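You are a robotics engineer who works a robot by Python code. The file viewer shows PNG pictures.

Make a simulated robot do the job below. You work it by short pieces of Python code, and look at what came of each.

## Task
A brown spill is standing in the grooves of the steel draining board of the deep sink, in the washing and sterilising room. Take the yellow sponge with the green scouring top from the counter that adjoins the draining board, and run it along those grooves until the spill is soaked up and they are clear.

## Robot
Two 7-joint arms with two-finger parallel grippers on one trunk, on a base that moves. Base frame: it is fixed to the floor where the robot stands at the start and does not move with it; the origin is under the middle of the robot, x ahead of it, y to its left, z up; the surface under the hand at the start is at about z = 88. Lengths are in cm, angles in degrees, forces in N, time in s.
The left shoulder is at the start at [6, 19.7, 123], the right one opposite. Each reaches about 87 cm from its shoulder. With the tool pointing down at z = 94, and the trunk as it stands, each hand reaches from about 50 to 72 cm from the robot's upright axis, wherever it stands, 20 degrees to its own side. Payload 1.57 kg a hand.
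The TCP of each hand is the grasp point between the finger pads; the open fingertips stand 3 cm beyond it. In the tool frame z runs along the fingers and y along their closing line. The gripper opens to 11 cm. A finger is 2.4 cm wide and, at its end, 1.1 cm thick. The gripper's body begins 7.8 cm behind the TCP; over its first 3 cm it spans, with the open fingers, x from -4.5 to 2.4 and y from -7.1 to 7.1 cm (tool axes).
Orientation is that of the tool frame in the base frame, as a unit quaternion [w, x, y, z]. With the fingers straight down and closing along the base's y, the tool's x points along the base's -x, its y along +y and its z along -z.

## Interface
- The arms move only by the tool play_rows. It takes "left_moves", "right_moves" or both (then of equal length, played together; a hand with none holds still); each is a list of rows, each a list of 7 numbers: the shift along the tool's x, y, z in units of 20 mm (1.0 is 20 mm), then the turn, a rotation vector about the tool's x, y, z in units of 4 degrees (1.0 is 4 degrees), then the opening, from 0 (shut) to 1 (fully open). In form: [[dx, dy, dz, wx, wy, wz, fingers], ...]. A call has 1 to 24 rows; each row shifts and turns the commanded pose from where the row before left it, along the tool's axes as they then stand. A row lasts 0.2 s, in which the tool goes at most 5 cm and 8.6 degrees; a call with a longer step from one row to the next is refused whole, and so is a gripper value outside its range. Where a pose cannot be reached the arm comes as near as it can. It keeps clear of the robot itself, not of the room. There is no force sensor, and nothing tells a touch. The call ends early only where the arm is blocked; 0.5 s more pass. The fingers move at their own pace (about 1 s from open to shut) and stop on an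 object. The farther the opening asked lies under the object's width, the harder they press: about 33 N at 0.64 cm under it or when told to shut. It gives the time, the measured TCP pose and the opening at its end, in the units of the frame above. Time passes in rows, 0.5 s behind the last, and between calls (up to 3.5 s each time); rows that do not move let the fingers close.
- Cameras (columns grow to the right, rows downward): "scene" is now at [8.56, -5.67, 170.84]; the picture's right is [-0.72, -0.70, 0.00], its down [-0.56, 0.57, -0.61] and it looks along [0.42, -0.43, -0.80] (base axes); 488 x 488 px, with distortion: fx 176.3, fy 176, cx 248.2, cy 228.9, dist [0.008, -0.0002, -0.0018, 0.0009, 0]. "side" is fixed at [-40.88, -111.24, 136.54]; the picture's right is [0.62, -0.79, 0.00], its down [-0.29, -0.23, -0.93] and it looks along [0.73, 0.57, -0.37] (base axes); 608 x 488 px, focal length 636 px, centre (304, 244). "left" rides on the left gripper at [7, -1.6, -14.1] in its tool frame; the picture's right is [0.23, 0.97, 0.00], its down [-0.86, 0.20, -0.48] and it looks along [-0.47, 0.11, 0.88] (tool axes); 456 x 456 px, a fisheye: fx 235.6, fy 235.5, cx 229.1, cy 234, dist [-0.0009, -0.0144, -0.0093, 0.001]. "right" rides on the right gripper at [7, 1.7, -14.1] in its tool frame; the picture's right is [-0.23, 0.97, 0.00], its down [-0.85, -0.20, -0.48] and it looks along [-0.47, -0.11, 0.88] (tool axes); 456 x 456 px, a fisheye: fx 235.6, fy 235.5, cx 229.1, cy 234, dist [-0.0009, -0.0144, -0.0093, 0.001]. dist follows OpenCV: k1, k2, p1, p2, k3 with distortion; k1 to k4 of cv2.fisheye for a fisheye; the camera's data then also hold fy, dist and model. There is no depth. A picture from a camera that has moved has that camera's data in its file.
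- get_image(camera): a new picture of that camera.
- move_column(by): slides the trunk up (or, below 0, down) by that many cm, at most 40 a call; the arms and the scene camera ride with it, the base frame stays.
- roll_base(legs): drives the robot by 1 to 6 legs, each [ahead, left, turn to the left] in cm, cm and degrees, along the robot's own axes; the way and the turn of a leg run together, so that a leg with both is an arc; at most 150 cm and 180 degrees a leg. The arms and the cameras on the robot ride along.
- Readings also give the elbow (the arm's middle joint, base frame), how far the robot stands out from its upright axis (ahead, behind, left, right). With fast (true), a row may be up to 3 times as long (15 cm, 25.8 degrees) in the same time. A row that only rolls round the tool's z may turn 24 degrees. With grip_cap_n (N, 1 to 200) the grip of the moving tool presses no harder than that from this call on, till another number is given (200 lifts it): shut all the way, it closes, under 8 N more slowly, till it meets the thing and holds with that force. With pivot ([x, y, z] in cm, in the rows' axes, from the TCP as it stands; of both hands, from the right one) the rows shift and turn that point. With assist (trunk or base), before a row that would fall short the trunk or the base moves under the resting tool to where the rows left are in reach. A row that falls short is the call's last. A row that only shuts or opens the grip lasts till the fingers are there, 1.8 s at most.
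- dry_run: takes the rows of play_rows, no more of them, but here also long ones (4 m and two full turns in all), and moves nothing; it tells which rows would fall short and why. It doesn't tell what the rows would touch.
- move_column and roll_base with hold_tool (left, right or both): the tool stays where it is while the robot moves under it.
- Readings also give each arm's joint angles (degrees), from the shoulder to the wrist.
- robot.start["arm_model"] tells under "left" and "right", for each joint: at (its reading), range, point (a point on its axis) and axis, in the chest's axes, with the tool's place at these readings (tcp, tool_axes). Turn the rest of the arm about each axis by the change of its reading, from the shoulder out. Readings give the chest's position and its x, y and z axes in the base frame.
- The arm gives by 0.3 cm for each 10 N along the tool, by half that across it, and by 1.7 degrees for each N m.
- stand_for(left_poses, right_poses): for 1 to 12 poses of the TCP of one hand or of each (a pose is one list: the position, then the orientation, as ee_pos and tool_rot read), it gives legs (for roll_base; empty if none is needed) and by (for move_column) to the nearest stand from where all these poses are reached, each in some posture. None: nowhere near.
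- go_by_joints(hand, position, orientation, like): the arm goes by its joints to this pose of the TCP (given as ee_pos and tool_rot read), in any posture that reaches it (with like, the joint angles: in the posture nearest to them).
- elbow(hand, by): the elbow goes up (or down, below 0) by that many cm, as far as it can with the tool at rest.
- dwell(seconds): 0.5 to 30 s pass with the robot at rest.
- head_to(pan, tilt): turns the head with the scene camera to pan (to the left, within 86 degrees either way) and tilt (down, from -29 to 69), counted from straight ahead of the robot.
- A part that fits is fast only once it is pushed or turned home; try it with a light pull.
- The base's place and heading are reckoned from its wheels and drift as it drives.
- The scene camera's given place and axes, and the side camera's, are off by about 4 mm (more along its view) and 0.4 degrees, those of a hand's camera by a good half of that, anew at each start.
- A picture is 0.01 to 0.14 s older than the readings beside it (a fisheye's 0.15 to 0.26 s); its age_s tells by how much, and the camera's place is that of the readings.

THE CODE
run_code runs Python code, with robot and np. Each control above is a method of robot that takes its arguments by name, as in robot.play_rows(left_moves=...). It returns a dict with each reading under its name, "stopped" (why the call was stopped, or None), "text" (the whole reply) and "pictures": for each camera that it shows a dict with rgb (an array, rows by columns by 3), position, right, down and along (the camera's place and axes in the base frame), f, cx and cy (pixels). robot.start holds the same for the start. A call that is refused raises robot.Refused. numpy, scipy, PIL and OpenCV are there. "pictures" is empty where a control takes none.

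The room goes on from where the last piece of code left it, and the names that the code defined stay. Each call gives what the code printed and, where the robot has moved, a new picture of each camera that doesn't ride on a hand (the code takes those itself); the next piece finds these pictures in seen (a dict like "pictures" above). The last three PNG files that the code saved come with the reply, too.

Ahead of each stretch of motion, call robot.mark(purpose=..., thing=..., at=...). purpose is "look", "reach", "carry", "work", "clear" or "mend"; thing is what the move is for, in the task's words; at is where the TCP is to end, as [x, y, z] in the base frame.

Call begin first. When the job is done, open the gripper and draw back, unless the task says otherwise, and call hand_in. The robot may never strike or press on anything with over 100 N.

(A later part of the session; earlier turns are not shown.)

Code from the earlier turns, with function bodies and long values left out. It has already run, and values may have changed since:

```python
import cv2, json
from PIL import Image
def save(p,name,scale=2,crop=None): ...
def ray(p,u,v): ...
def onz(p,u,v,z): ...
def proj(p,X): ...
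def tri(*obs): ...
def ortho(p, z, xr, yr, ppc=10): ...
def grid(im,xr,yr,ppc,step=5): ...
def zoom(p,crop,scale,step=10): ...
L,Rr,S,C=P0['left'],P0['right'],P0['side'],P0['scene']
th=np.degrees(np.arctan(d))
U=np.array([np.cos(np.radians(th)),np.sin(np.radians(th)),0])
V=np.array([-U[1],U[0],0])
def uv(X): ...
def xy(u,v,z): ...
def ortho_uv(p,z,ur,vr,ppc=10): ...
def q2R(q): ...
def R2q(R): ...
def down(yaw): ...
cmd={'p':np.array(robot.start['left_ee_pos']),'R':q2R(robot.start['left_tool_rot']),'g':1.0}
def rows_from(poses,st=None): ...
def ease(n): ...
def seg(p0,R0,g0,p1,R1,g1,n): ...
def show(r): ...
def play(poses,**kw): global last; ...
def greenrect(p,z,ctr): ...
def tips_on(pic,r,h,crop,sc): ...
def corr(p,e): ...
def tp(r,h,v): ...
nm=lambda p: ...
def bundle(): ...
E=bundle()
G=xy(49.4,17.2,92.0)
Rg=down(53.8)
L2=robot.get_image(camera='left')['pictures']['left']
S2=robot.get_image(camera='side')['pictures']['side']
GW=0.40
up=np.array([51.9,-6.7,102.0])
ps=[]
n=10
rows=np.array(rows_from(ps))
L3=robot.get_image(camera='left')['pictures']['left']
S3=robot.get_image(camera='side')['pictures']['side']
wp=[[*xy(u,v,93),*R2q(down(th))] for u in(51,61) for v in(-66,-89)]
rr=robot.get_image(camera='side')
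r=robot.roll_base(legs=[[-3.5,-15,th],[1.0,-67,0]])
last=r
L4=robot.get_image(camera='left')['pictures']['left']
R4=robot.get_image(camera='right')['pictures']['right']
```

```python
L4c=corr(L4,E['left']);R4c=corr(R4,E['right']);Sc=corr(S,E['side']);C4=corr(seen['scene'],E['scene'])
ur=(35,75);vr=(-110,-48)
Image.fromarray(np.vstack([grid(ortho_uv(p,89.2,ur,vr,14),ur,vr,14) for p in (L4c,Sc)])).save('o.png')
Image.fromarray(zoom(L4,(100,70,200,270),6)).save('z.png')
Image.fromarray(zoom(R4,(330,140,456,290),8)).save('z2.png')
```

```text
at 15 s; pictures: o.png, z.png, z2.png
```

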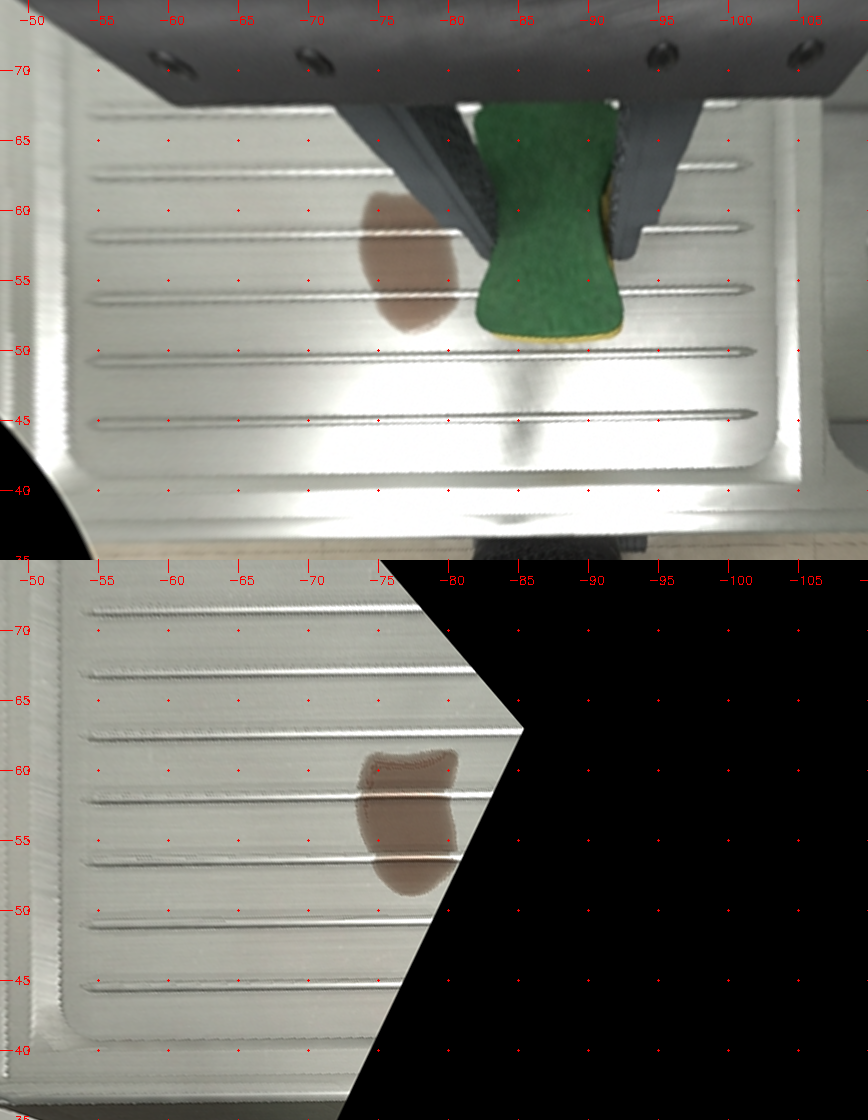

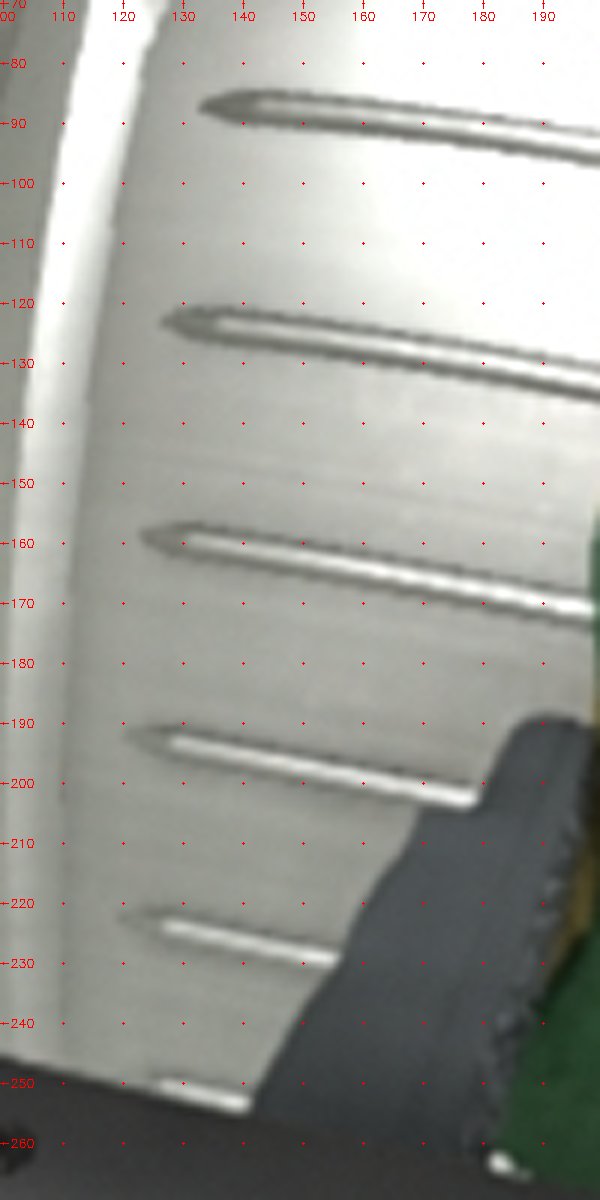

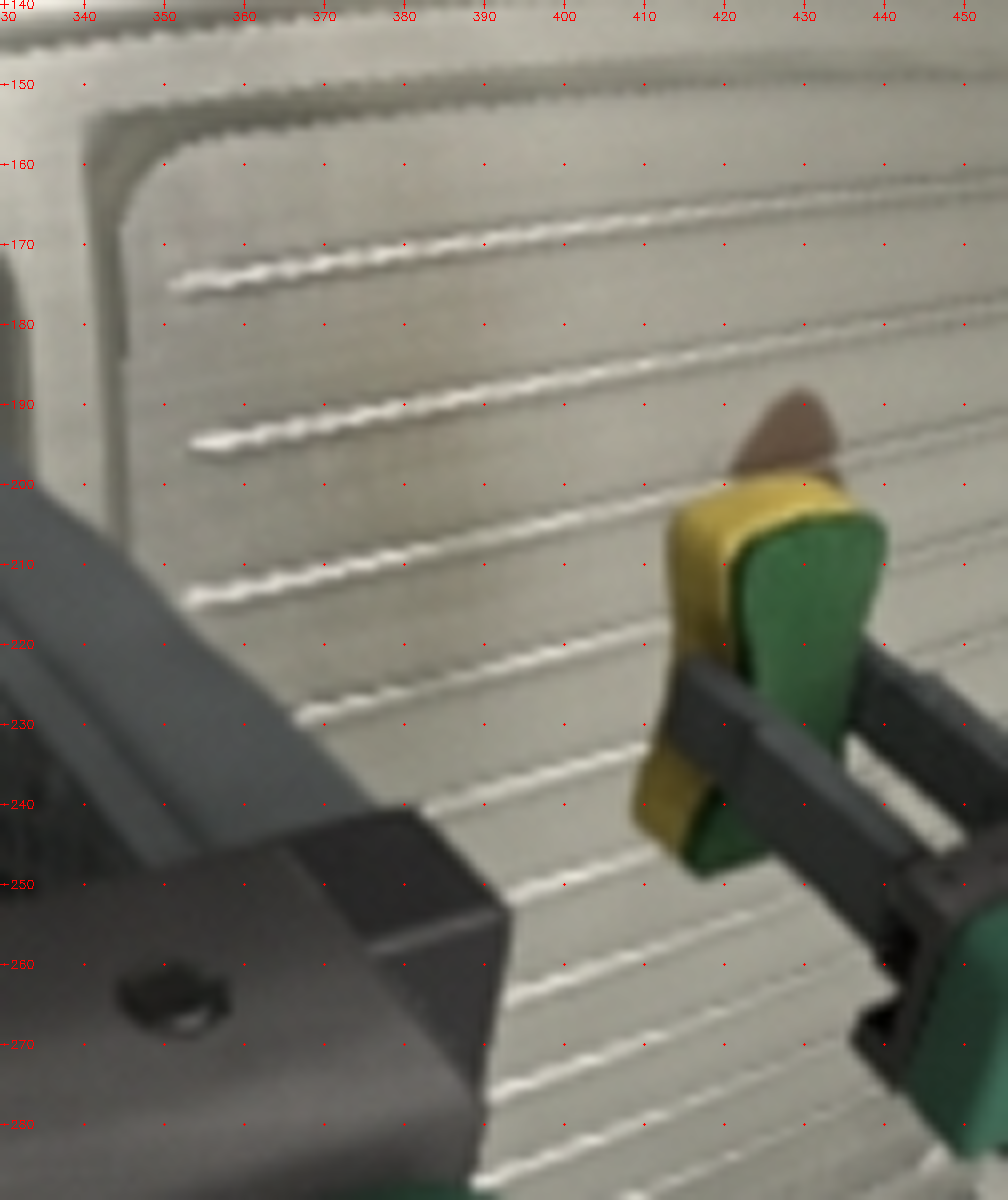

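```python
U0,V0=U.copy(),V.copy(); G0=G.copy()
spill_c=xy(56.3,-77.2,89.3)
th2=-25.65
U=np.array([np.cos(np.radians(th2)),np.sin(np.radians(th2)),0]);V=np.array([-U[1],U[0],0])
uc,vc,_=uv(spill_c); print(uc,vc,uv(last['left_ee_pos']))
cmd['p']=np.array(last['left_ee_pos']);cmd['R']=q2R(last['left_tool_rot'])
Rw=down(th2)
A=xy(uc-2.1,vc-10.0,92.9)
ps=seg(cmd['p'],cmd['R'],GW,A,Rw,GW,8)
chk=ps+[(xy(uc-2.1,vc+10,92.9),Rw,GW),(xy(uc+4,vc+10,92.9),Rw,GW),(xy(uc+4,vc-11,92.9),Rw,GW)]
print(robot.dry_run(left_moves=rows_from(chk))['text'])
robot.mark(purpose='carry',thing='yellow sponge onto the draining board',at=[float(x) for x in A])
r=play(ps); show(r); print(uv(r['left_ee_pos']),uv(A))
L5=robot.get_image(camera='left')['pictures']['left']
save(L5,'l.png',2)
R5=robot.get_image(camera='right')['pictures']['right']
Image.fromarray(zoom(R5,(350,150,456,260),8)).save('z2.png')
```

```text
55.11010159423584 -78.05387051436337 [ 52.96 -89.45 102.21]
every row is in reach
time 17.5
stopped None
left_ee_pos [9.57, -102.56, 93.26]
left_tool_rot [0.004, 0.222, 0.975, 0.0]
left_finger_gap 4.54
left_joint angles [-20.7, 56.5, 12.1, 80.1, -14.8, 44.4, 38.1]
right_ee_pos [-22.7, -129.91, 117.71]
robot x, y, heading [-34.83, -75.36, -25.9]
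chest position [-34.89, -75.64, 122.98]
[ 53.02 -88.31  93.26] [ 53.01 -88.05  92.9 ]
at 18 s; pictures: scene, side, l.png, z2.png
```

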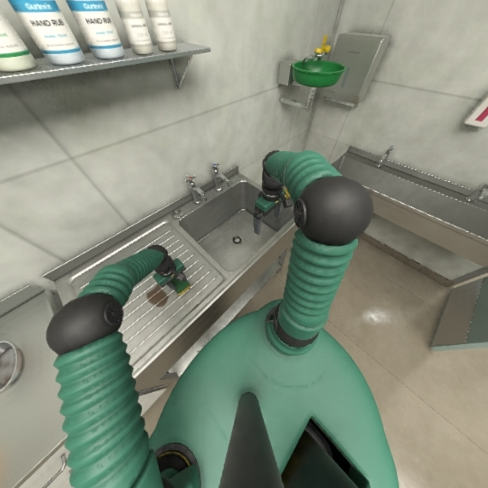

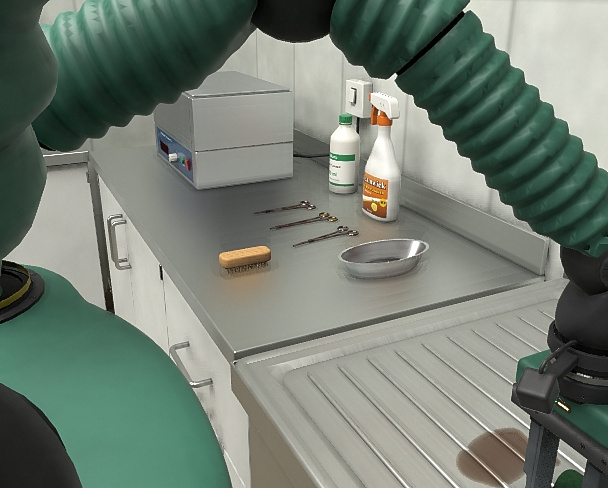

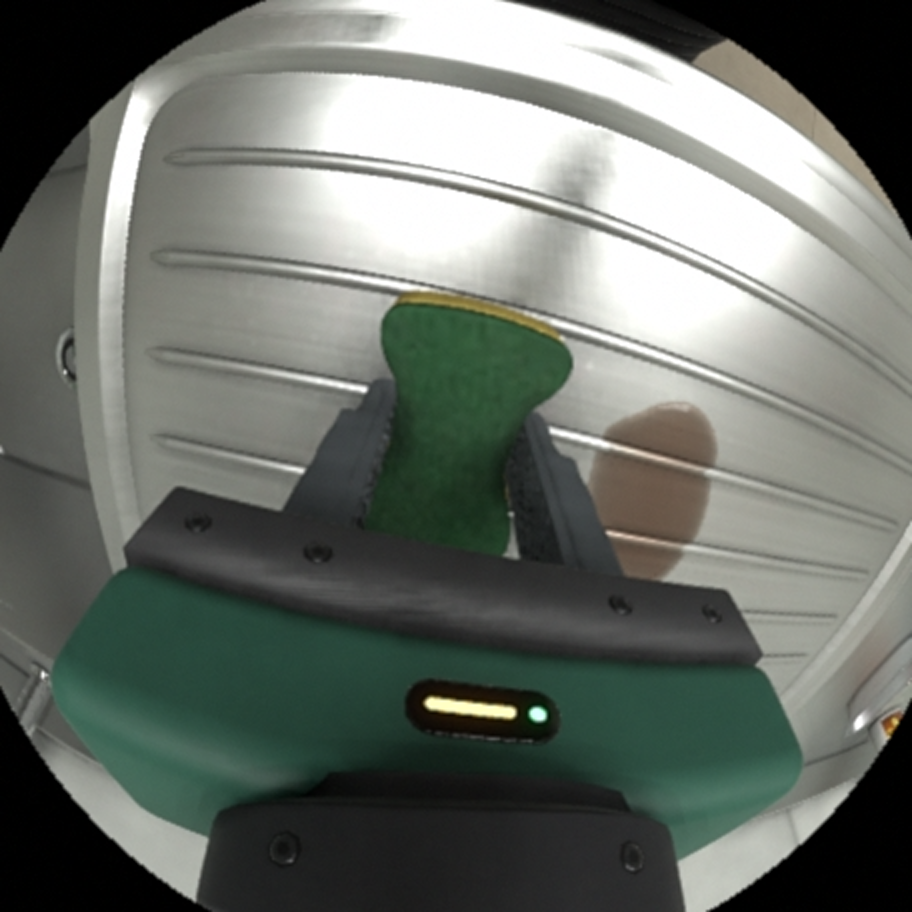

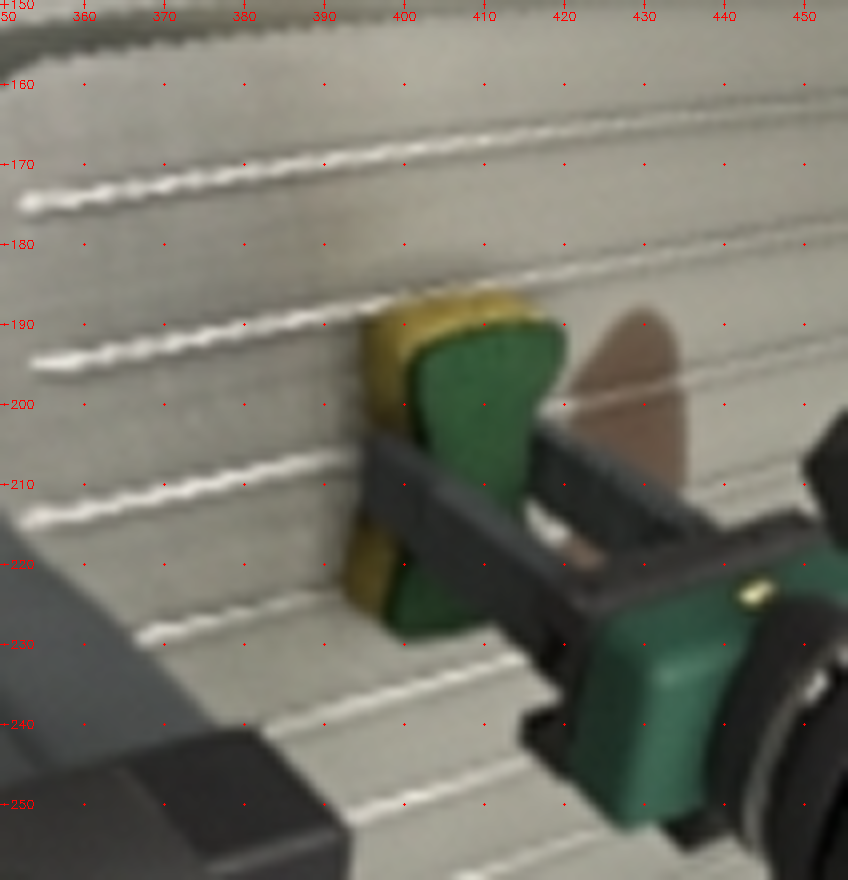

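```python
def stroke(p0,p1,n):
    w=np.ones(n); w[0]=w[-1]=0.5; s=np.cumsum(w)/w.sum()
    return [(np.array(p0)+(np.array(p1)-np.array(p0))*k,Rw,GW) for k in s]
B=xy(uc-2.1,vc+10.0,92.9)
robot.mark(purpose='work',thing='brown spill in the grooves of the draining board',at=[float(x) for x in B])
r=play(stroke(cmd['p'],B,20)); show(r); print(uv(r['left_ee_pos']),uv(B))
L6=robot.get_image(camera='left')['pictures']['left']
save(L6,'l.png',2.5)
R6=robot.get_image(camera='right')['pictures']['right']
Image.fromarray(zoom(R6,(350,150,456,260),8)).save('z2.png')
```

```text
time 22.0
stopped None
left_ee_pos [18.19, -84.76, 93.33]
left_tool_rot [0.001, 0.223, 0.975, -0.001]
left_finger_gap 4.53
left_joint angles [3.0, 48.5, 11.9, 97.8, -15.4, 35.0, 17.6]
right_ee_pos [-22.67, -129.93, 117.71]
robot x, y, heading [-34.83, -75.36, -25.9]
chest position [-34.85, -75.67, 122.98]
[ 53.09 -68.53  93.33] [ 53.01 -68.05  92.9 ]
at 22 s; pictures: scene, side, l.png, z2.png
```

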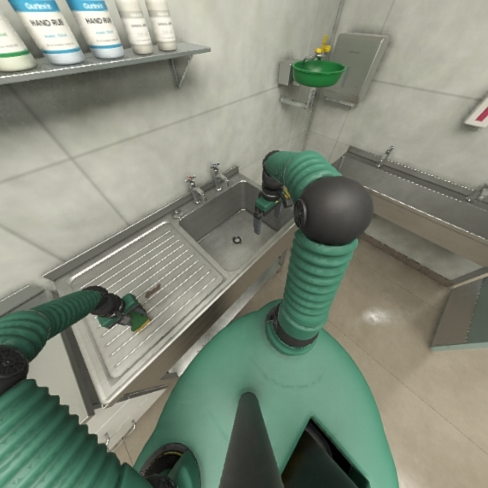

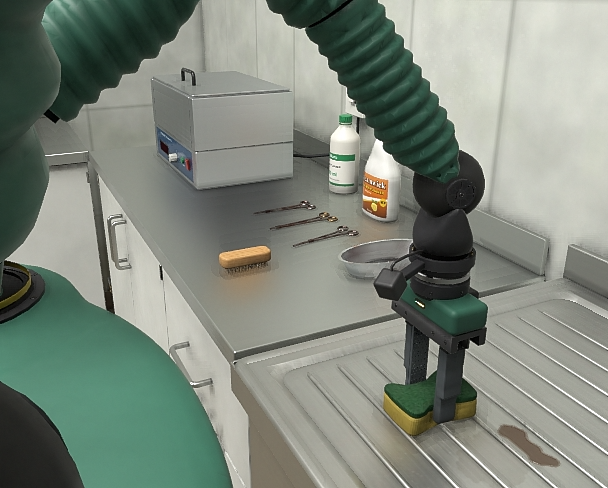

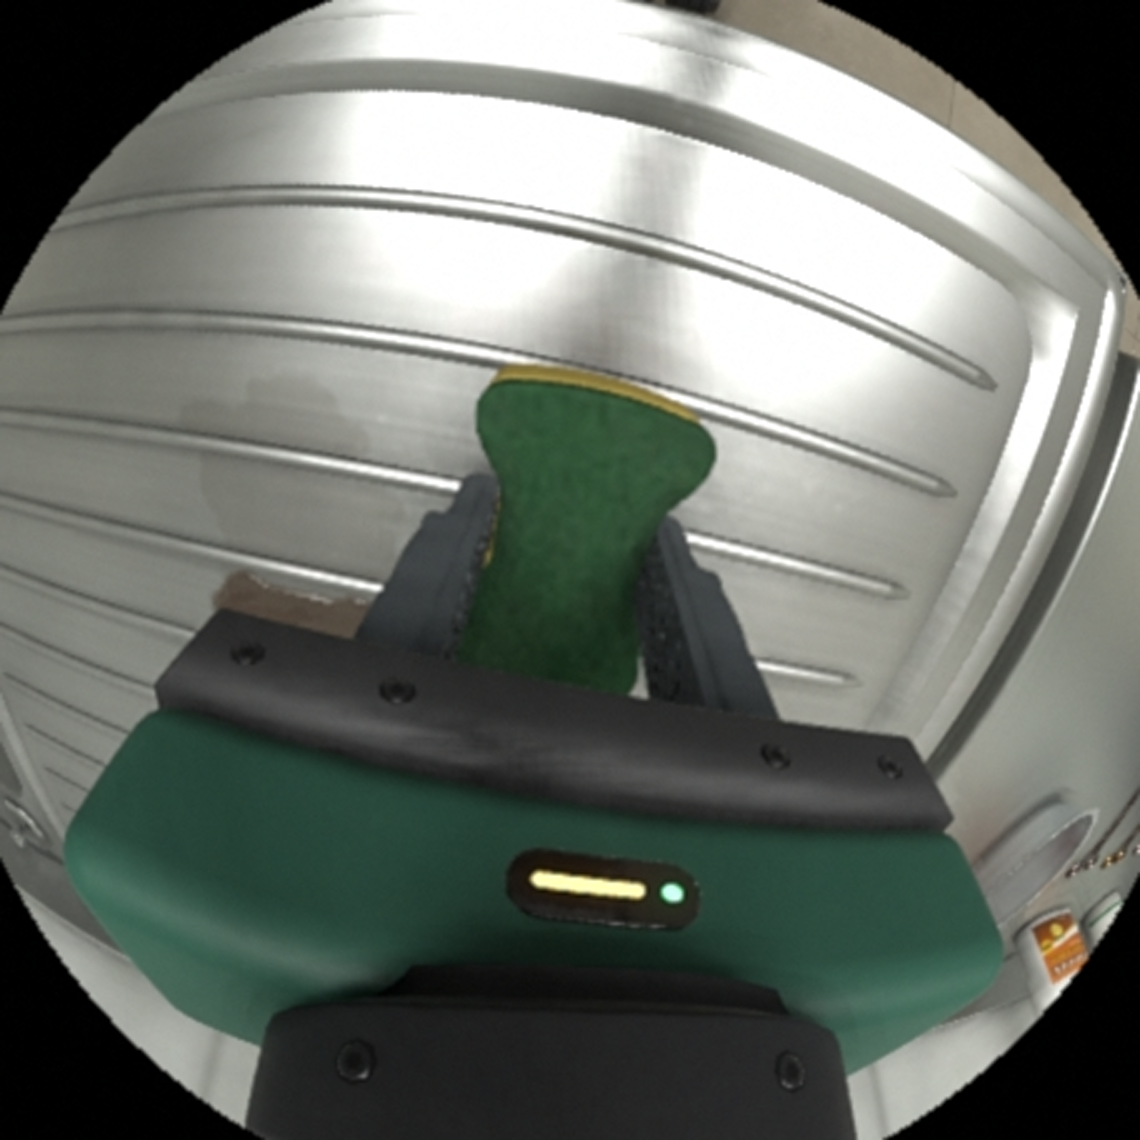

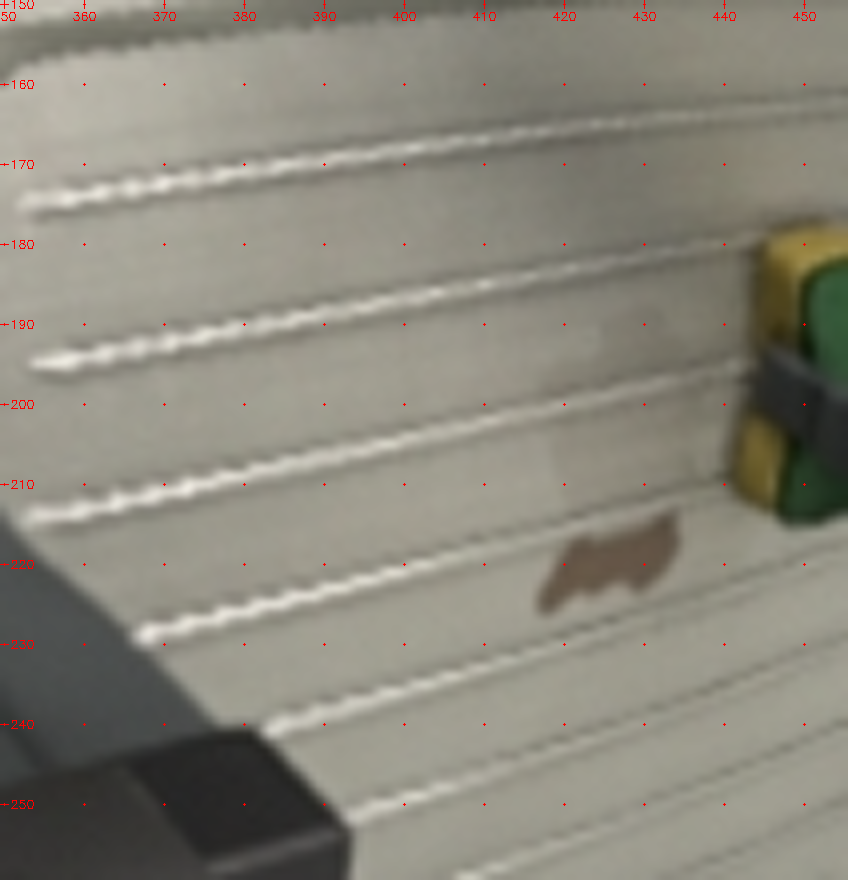

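```python
ur=(40,70);vr=(-95,-60)
Image.fromarray(np.vstack([grid(ortho_uv(p,89.3,ur,vr,20),ur,vr,20) for p in (corr(L6,E['left']),corr(seen['side'],E['side']))])).save('o0.png')
u1,u2=uc-2.1,uc+3.2
hop=[(xy(u1+0.2,vc+10,93.7),Rw,GW),(xy(u1+1.6,vc+10,94.2),Rw,GW),(xy(u2-1.6,vc+10,94.2),Rw,GW),(xy(u2-0.2,vc+10,93.7),Rw,GW),(xy(u2,vc+10,92.9),Rw,GW)]
C2=xy(u2,vc-10.5,92.9)
robot.mark(purpose='work',thing='brown spill in the grooves of the draining board',at=[float(x) for x in C2])
r=play(hop+stroke(hop[-1][0],C2,19)); show(r); print(uv(r['left_ee_pos']),uv(C2))
L7=robot.get_image(camera='left')['pictures']['left']
save(L7,'l.png',2.5)
R7=robot.get_image(camera='right')['pictures']['right']
Image.fromarray(zoom(R7,(350,150,456,260),8)).save('z2.png')
```

```text
time 27.1
stopped None
left_ee_pos [14.22, -105.07, 93.25]
left_tool_rot [0.003, 0.222, 0.975, 0.004]
left_finger_gap 4.53
left_joint angles [-20.0, 65.7, 12.6, 60.6, -14.7, 55.1, 33.8]
right_ee_pos [-22.78, -129.89, 117.74]
robot x, y, heading [-34.83, -75.36, -25.9]
chest position [-34.7, -75.55, 122.91]
[ 58.3  -88.56  93.25] [ 58.31 -88.55  92.9 ]
at 27 s; pictures: scene, side, o0.png, l.png, z2.png
```

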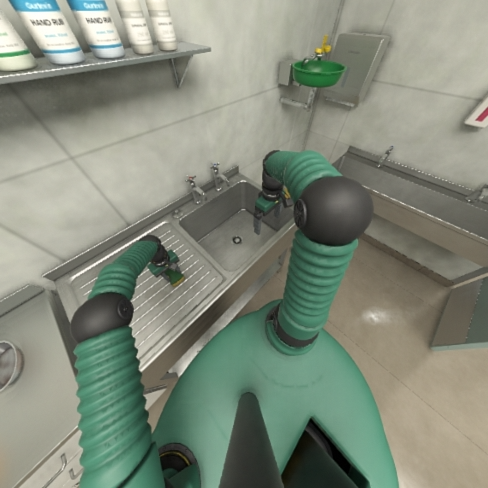

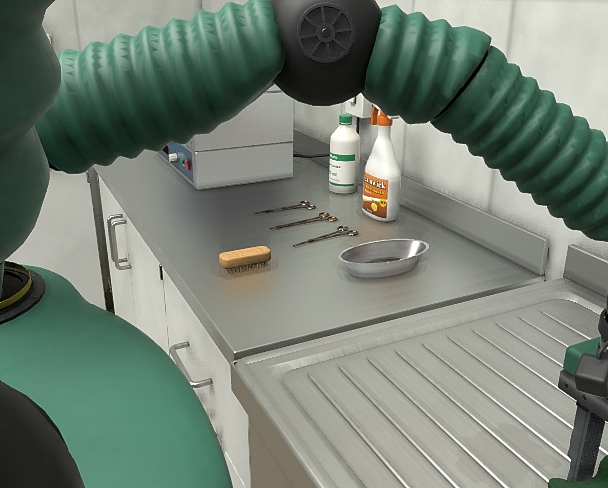

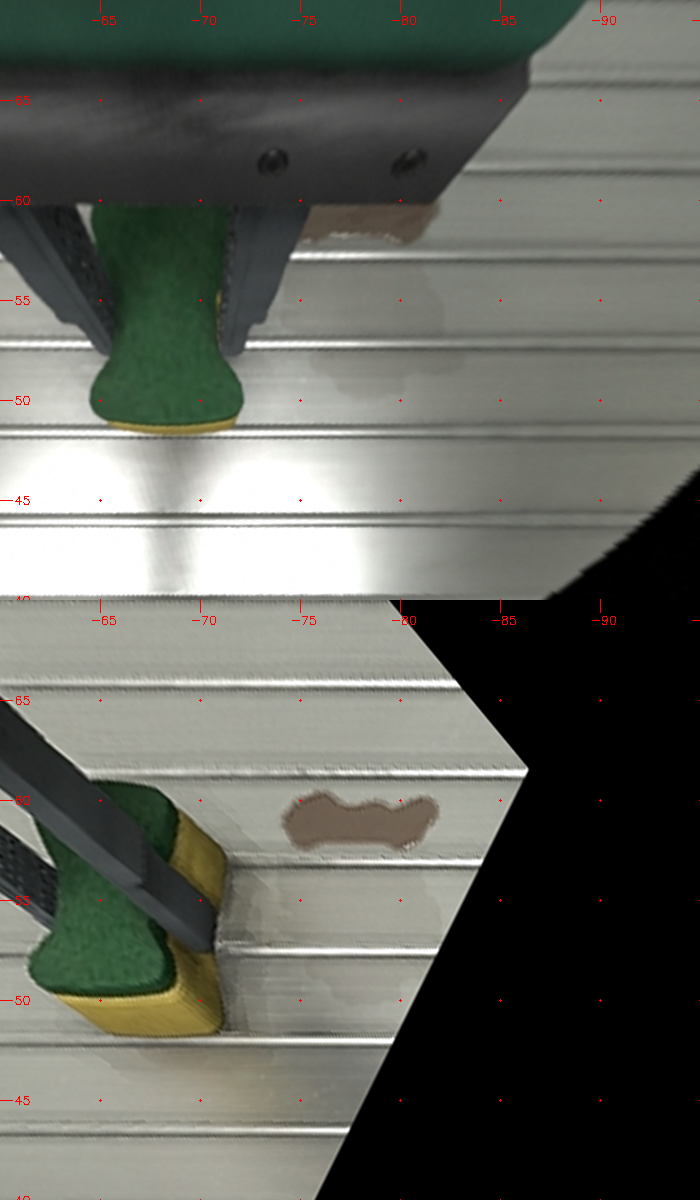

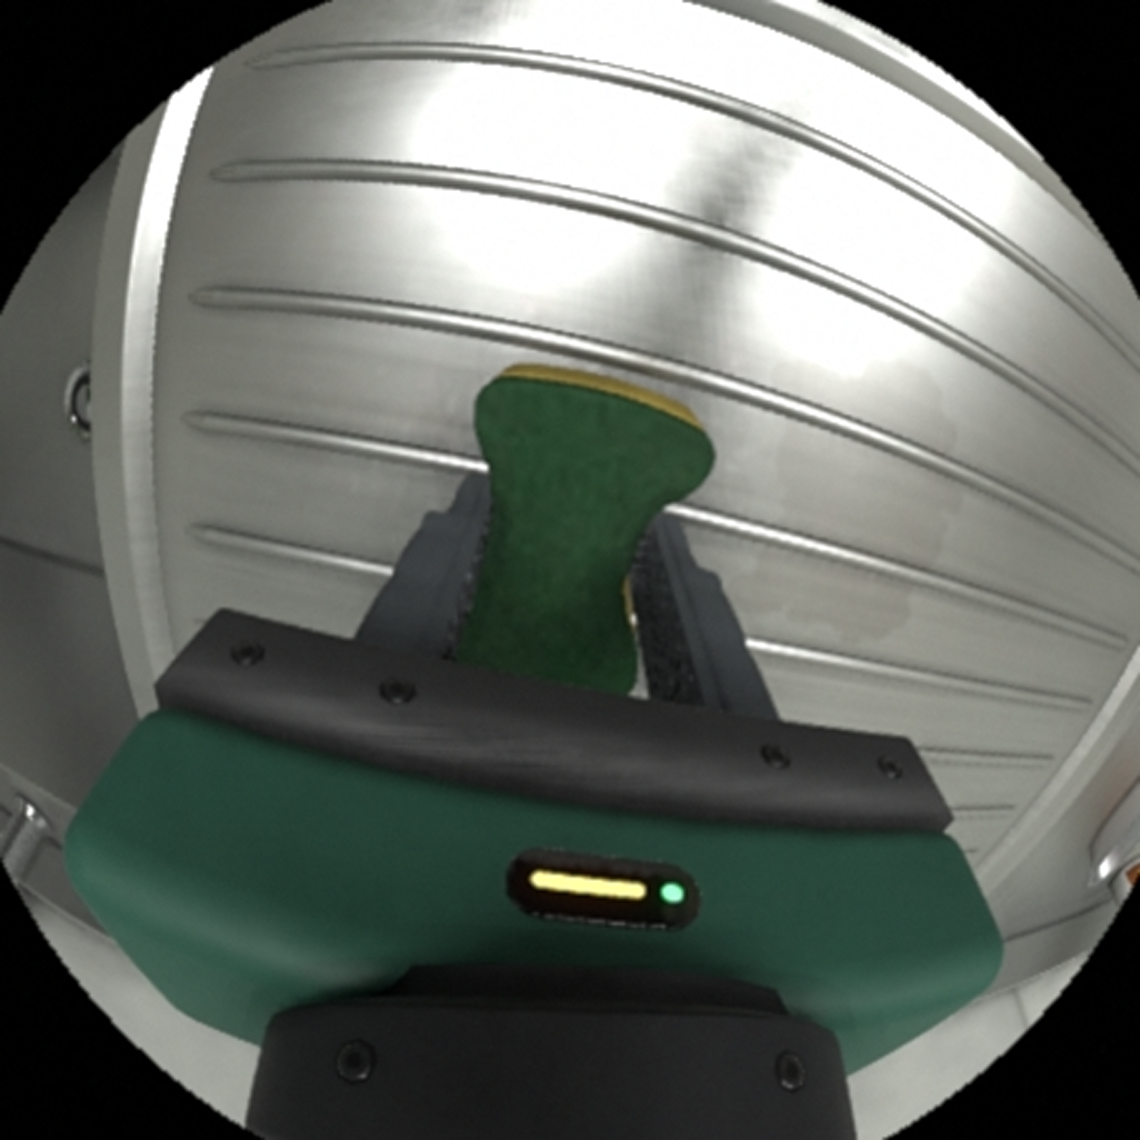

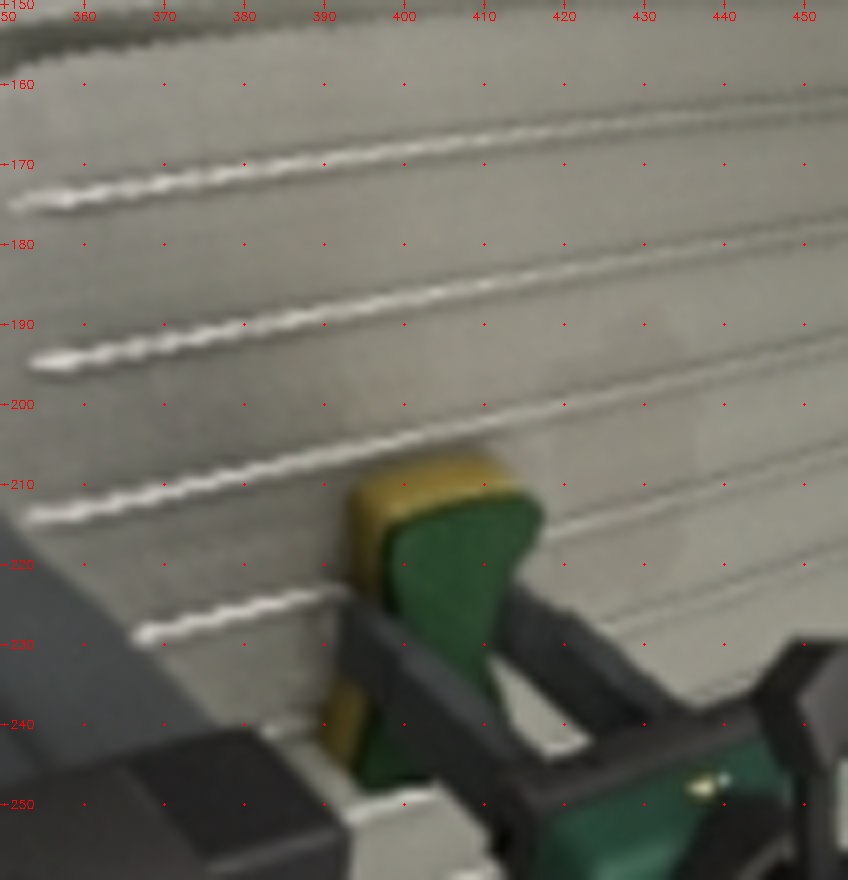

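```python
def avg(cam,n=6):
    ps=[robot.get_image(camera=cam)['pictures'][cam] for _ in range(n)]
    p=dict(ps[-1]); p['rgb']=np.mean([np.asarray(q['rgb'],float) for q in ps],0); return p
def orthof(p,z,ur,vr,ppc=10):
    us=np.arange(ur[1],ur[0],-1/ppc); vs=np.arange(vr[1],vr[0],-1/ppc)
    UU,VV=np.meshgrid(us,vs,indexing='ij')
    q=proj(p,UU.ravel()[:,None]*U+VV.ravel()[:,None]*V+np.array([0,0,z])).astype(np.float32)
    return cv2.remap(np.asarray(p['rgb']).astype(np.float32),q[:,0].reshape(UU.shape),q[:,1].reshape(UU.shape),cv2.INTER_LINEAR)
def enh(o,g=5):
    m=np.median(o[o.sum(2)>200],axis=0); return np.clip((o-m)*g+128,0,255).astype(np.uint8)
def chroma(o,g=20):
    c=cv2.GaussianBlur((o[...,0]-o[...,1])/(o[...,1]+1)*150,(0,0),3); c=np.clip((c-np.median(c))*g+128,0,255).astype(np.uint8); return np.dstack([c]*3)
S7=avg('side');L7=avg('left')
ur=(44,66);vr=(-94,-62)
ims=[]
for p in (corr(S7,E['side']),corr(L7,E['left']),corr(L6,E['left'])):
    o=orthof(p,89.3,ur,vr,18); ims.append(np.hstack([grid(enh(o),ur,vr,18),grid(chroma(o),ur,vr,18)]))
Image.fromarray(np.vstack(ims)).save('o.png')
```

```text
at 27 s; pictures: o.png
```

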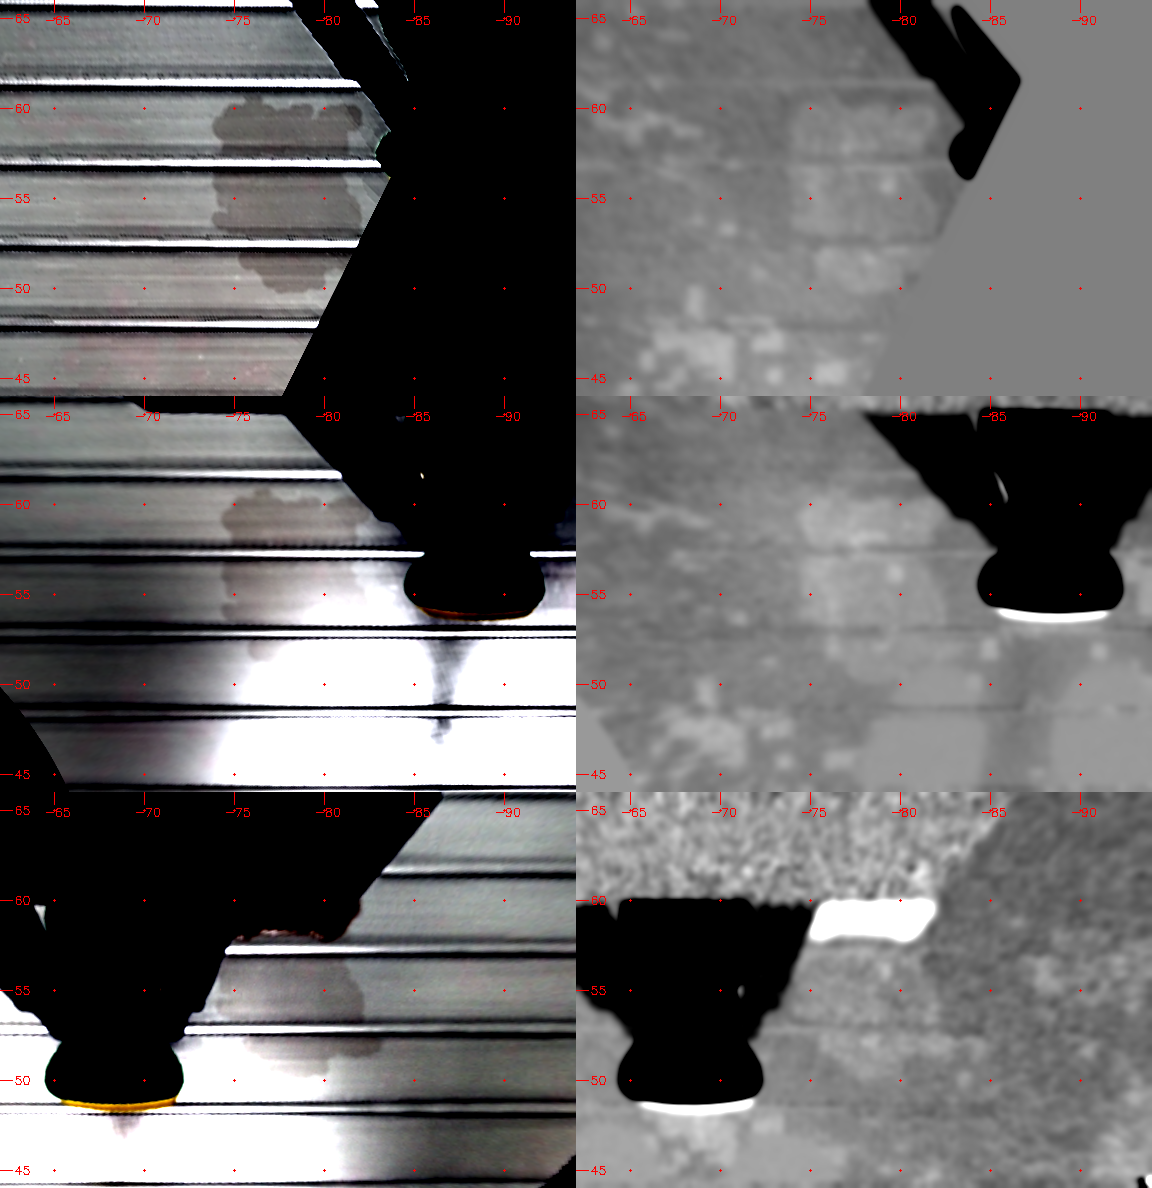

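```python
def tint(p):
    p=corr(p,E['side']); out=[]
    for u0,u1_,vin,vout in ((50.6,51.6,(-77.2,-76.0),(-74.6,-73.4)),(53.5,55.8,(-76.0,-74.8),(-73.2,-72.0)),(58,59.5,(-76.0,-74.8),(-73.2,-72.0))):
        a=orthof(p,89.3,(u0,u1_),vin,20).mean((0,1)); b=orthof(p,89.3,(u0,u1_),vout,20).mean((0,1)); out.append(np.round(100*(a/b-1),1))
    return out
print('before',tint(S7))
u3=uc-0.1
hop=[(xy(u2-0.2,vc-10.5,93.7),Rw,GW),(xy((u2+u3)/2,vc-10.5,94.2),Rw,GW),(xy(u3+0.2,vc-10.5,93.7),Rw,GW),(xy(u3,vc-10.5,92.85),Rw,GW)]
D=xy(u3,vc+11,92.85)
robot.mark(purpose='work',thing='brown spill in the grooves of the draining board',at=[float(x) for x in D])
r=play(hop+stroke(hop[-1][0],D,20)); show(r); print(uv(r['left_ee_pos']),uv(D))
S8=avg('side');L8=avg('left');R8=avg('right')
print('after',tint(S8))
save(L8,'l.png',2.5)
ur=(44,66);vr=(-98,-62)
ims=[]
for p in (corr(S8,E['side']),corr(L8,E['left']),corr(R8,E['right'])):
    o=orthof(p,89.3,ur,vr,18); ims.append(np.hstack([grid(enh(o),ur,vr,18),grid(chroma(o),ur,vr,18)]))
Image.fromarray(np.vstack(ims)).save('o.png')
```

```text
before [array([-3.5, -3.9, -4.5], dtype=float32), array([-3.7, -4.5, -4.9], dtype=float32), array([-6.1, -6.7, -7.5], dtype=float32)]
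time 32.3
stopped None
left_ee_pos [20.37, -84.7, 93.26]
left_tool_rot [0.003, 0.223, 0.975, -0.001]
left_finger_gap 4.53
left_joint angles [5.3, 51.1, 13.7, 92.6, -17.2, 38.0, 17.1]
right_ee_pos [-22.69, -130.02, 117.77]
robot x, y, heading [-34.83, -75.36, -25.9]
chest position [-34.76, -75.71, 122.89]
[ 55.03 -67.54  93.26] [ 55.01 -67.05  92.85]
after [array([11.7, 12.1, 12.5], dtype=float32), array([11.1, 10.8, 12.9], dtype=float32), array([3. , 2.4, 2.7], dtype=float32)]
at 32 s; pictures: scene, side, l.png, o.png
```

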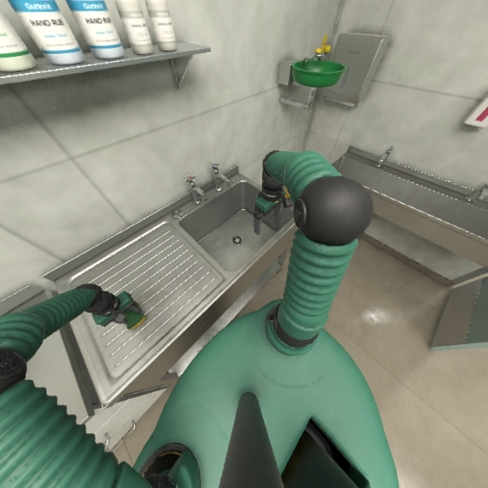

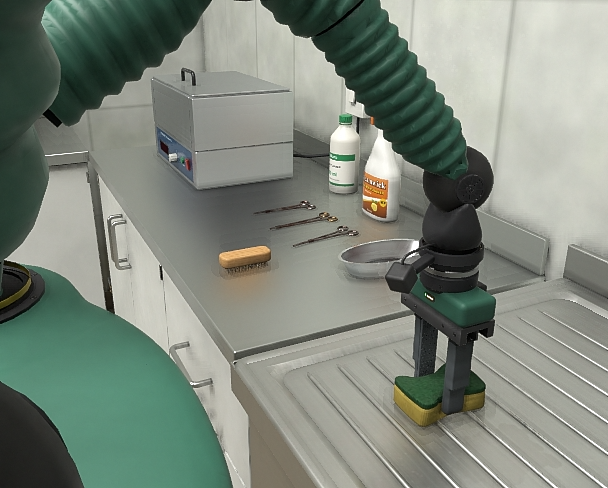

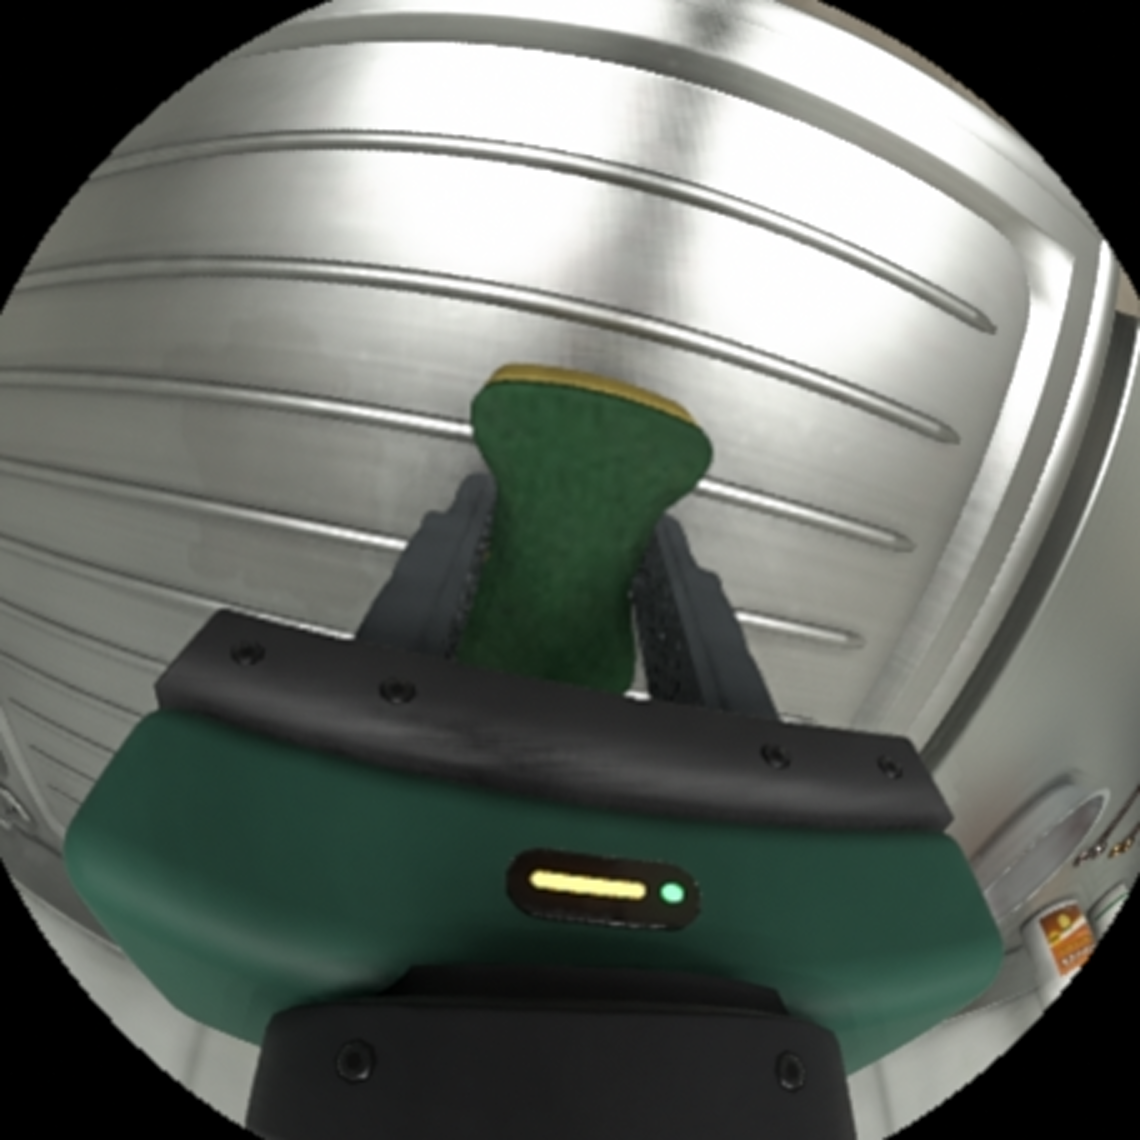

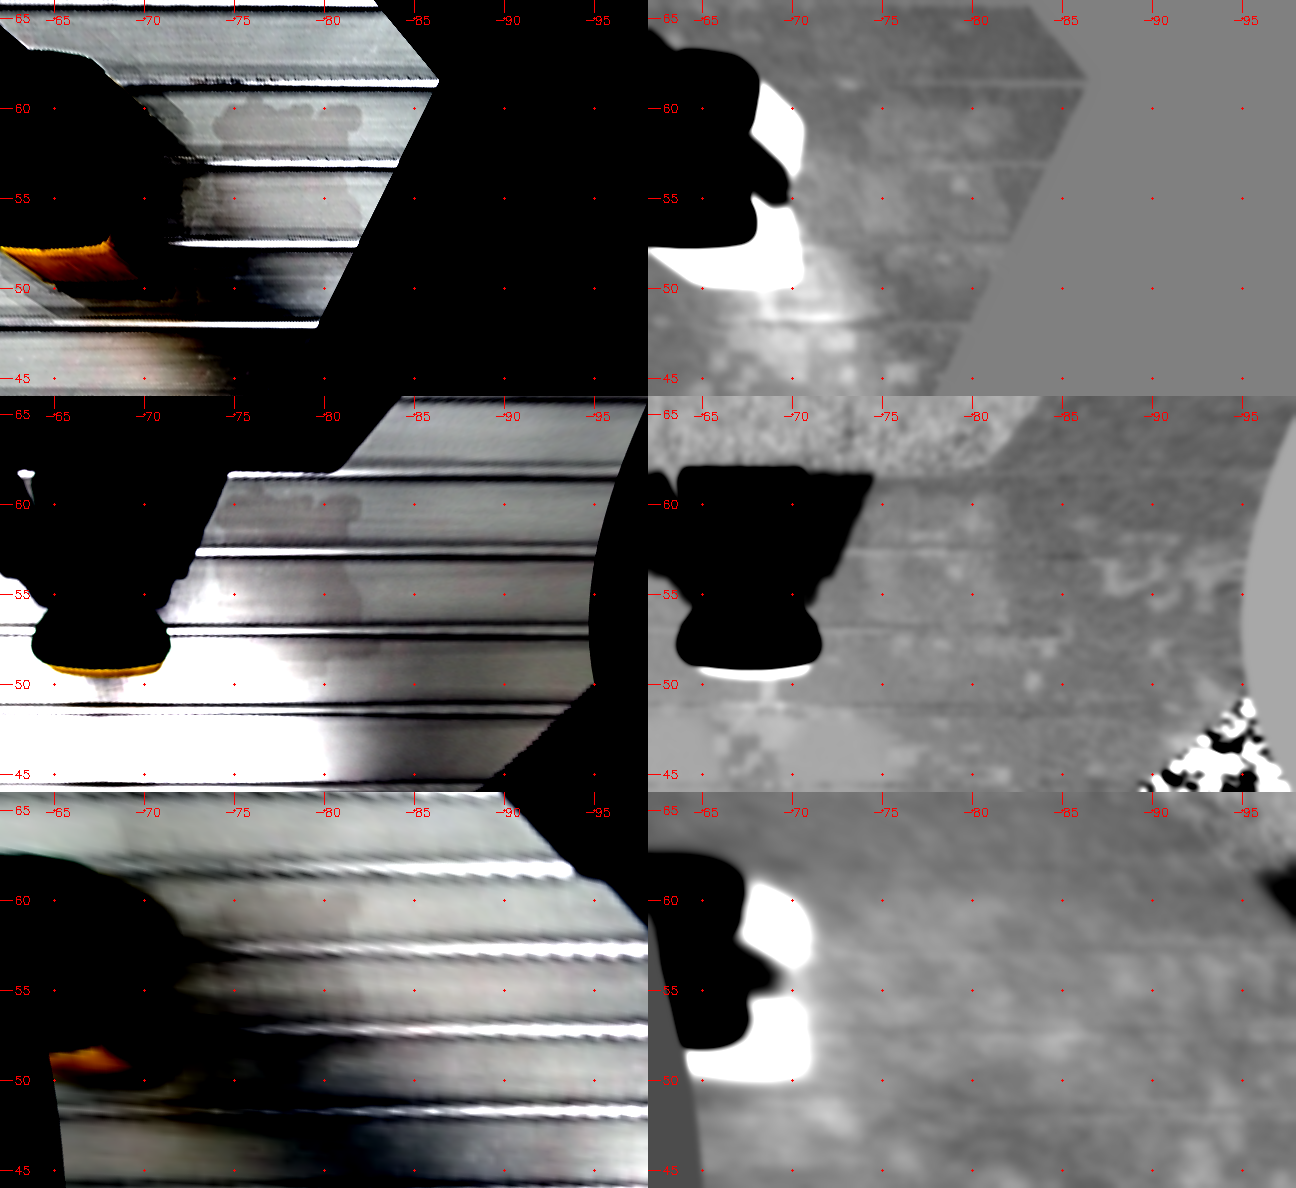

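```python
hd=np.radians(last['robot x, y, heading'][2]); leftdir=np.array([-np.sin(hd),np.cos(hd),0])
DR=55.0
T=G0-DR*leftdir; T[2]=101.5
print(uv(T),uv(cmd['p']))
p0=cmd['p'].copy(); n=17; ps=[]
sm=lambda w:0.55*w+0.45*(0.5-0.5*np.cos(np.pi*w))
for i in range(n):
    t=(i+1)/n
    wz=0.5-0.5*np.cos(np.pi*min(t/0.42,1))
    w=np.clip((t-0.15)/0.85,0,1); wl=0.25*w+0.75*(0.5-0.5*np.cos(np.pi*w)); wr=sm(w)
    p=p0+(T-p0)*wl; p[2]=p0[2]+(T[2]-p0[2])*wz
    ps.append((p,down(th2+(53.8-th2)*wr),GW))
rows=np.array(rows_from(ps)); print(np.linalg.norm(rows[:,:3],axis=1).max()*2,np.abs(rows[:,5]).max()*4)
Tl=T.copy();Tl[2]=92
dr=robot.dry_run(left_moves=rows_from(ps+[(Tl,ps[-1][1],GW)])); print(dr['text'])
if 'every row is in reach' in dr['text']:
    robot.mark(purpose='carry',thing='yellow sponge back to the counter',at=[float(x) for x in G0])
    r=play(ps); show(r)
    S9=avg('side');R9=avg('right');L9=avg('left')
    print('tint',tint(S9))
    Image.fromarray(zoom(S9,(330,330,608,488),4,20)).save('z.png')
    save(L9,'l.png',2)
    ur=(40,70);vr=(-104,-52)
    ims=[]
    for p in (corr(S9,E['side']),corr(R9,E['right'])):
        o=orthof(p,89.3,ur,vr,13); ims.append(np.hstack([grid(o.astype(np.uint8),ur,vr,13),grid(enh(o),ur,vr,13)]))
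    Image.fromarray(np.vstack(ims)).save('o.png')
```

```text
[ 49.42 -38.56 101.5 ] [ 55.01 -67.05  92.85]
2.8610259336933757 6.89596590089813
every row is in reach
time 36.9
stopped None
left_ee_pos [27.68, -56.42, 101.66]
left_tool_rot [0.002, -0.452, 0.892, 0.0]
left_finger_gap 4.48
left_joint angles [26.8, 41.1, -5.1, 90.7, 4.5, 48.2, 45.9]
right_ee_pos [-22.69, -129.72, 117.82]
robot x, y, heading [-34.83, -75.36, -25.9]
chest position [-34.82, -75.45, 123.01]
tint [array([-1.1, -1. , -1.2], dtype=float32), array([-1. , -1.2, -1.3], dtype=float32), array([-3. , -3.4, -3.7], dtype=float32)]
at 37 s; pictures: scene, side, z.png, l.png, o.png
```

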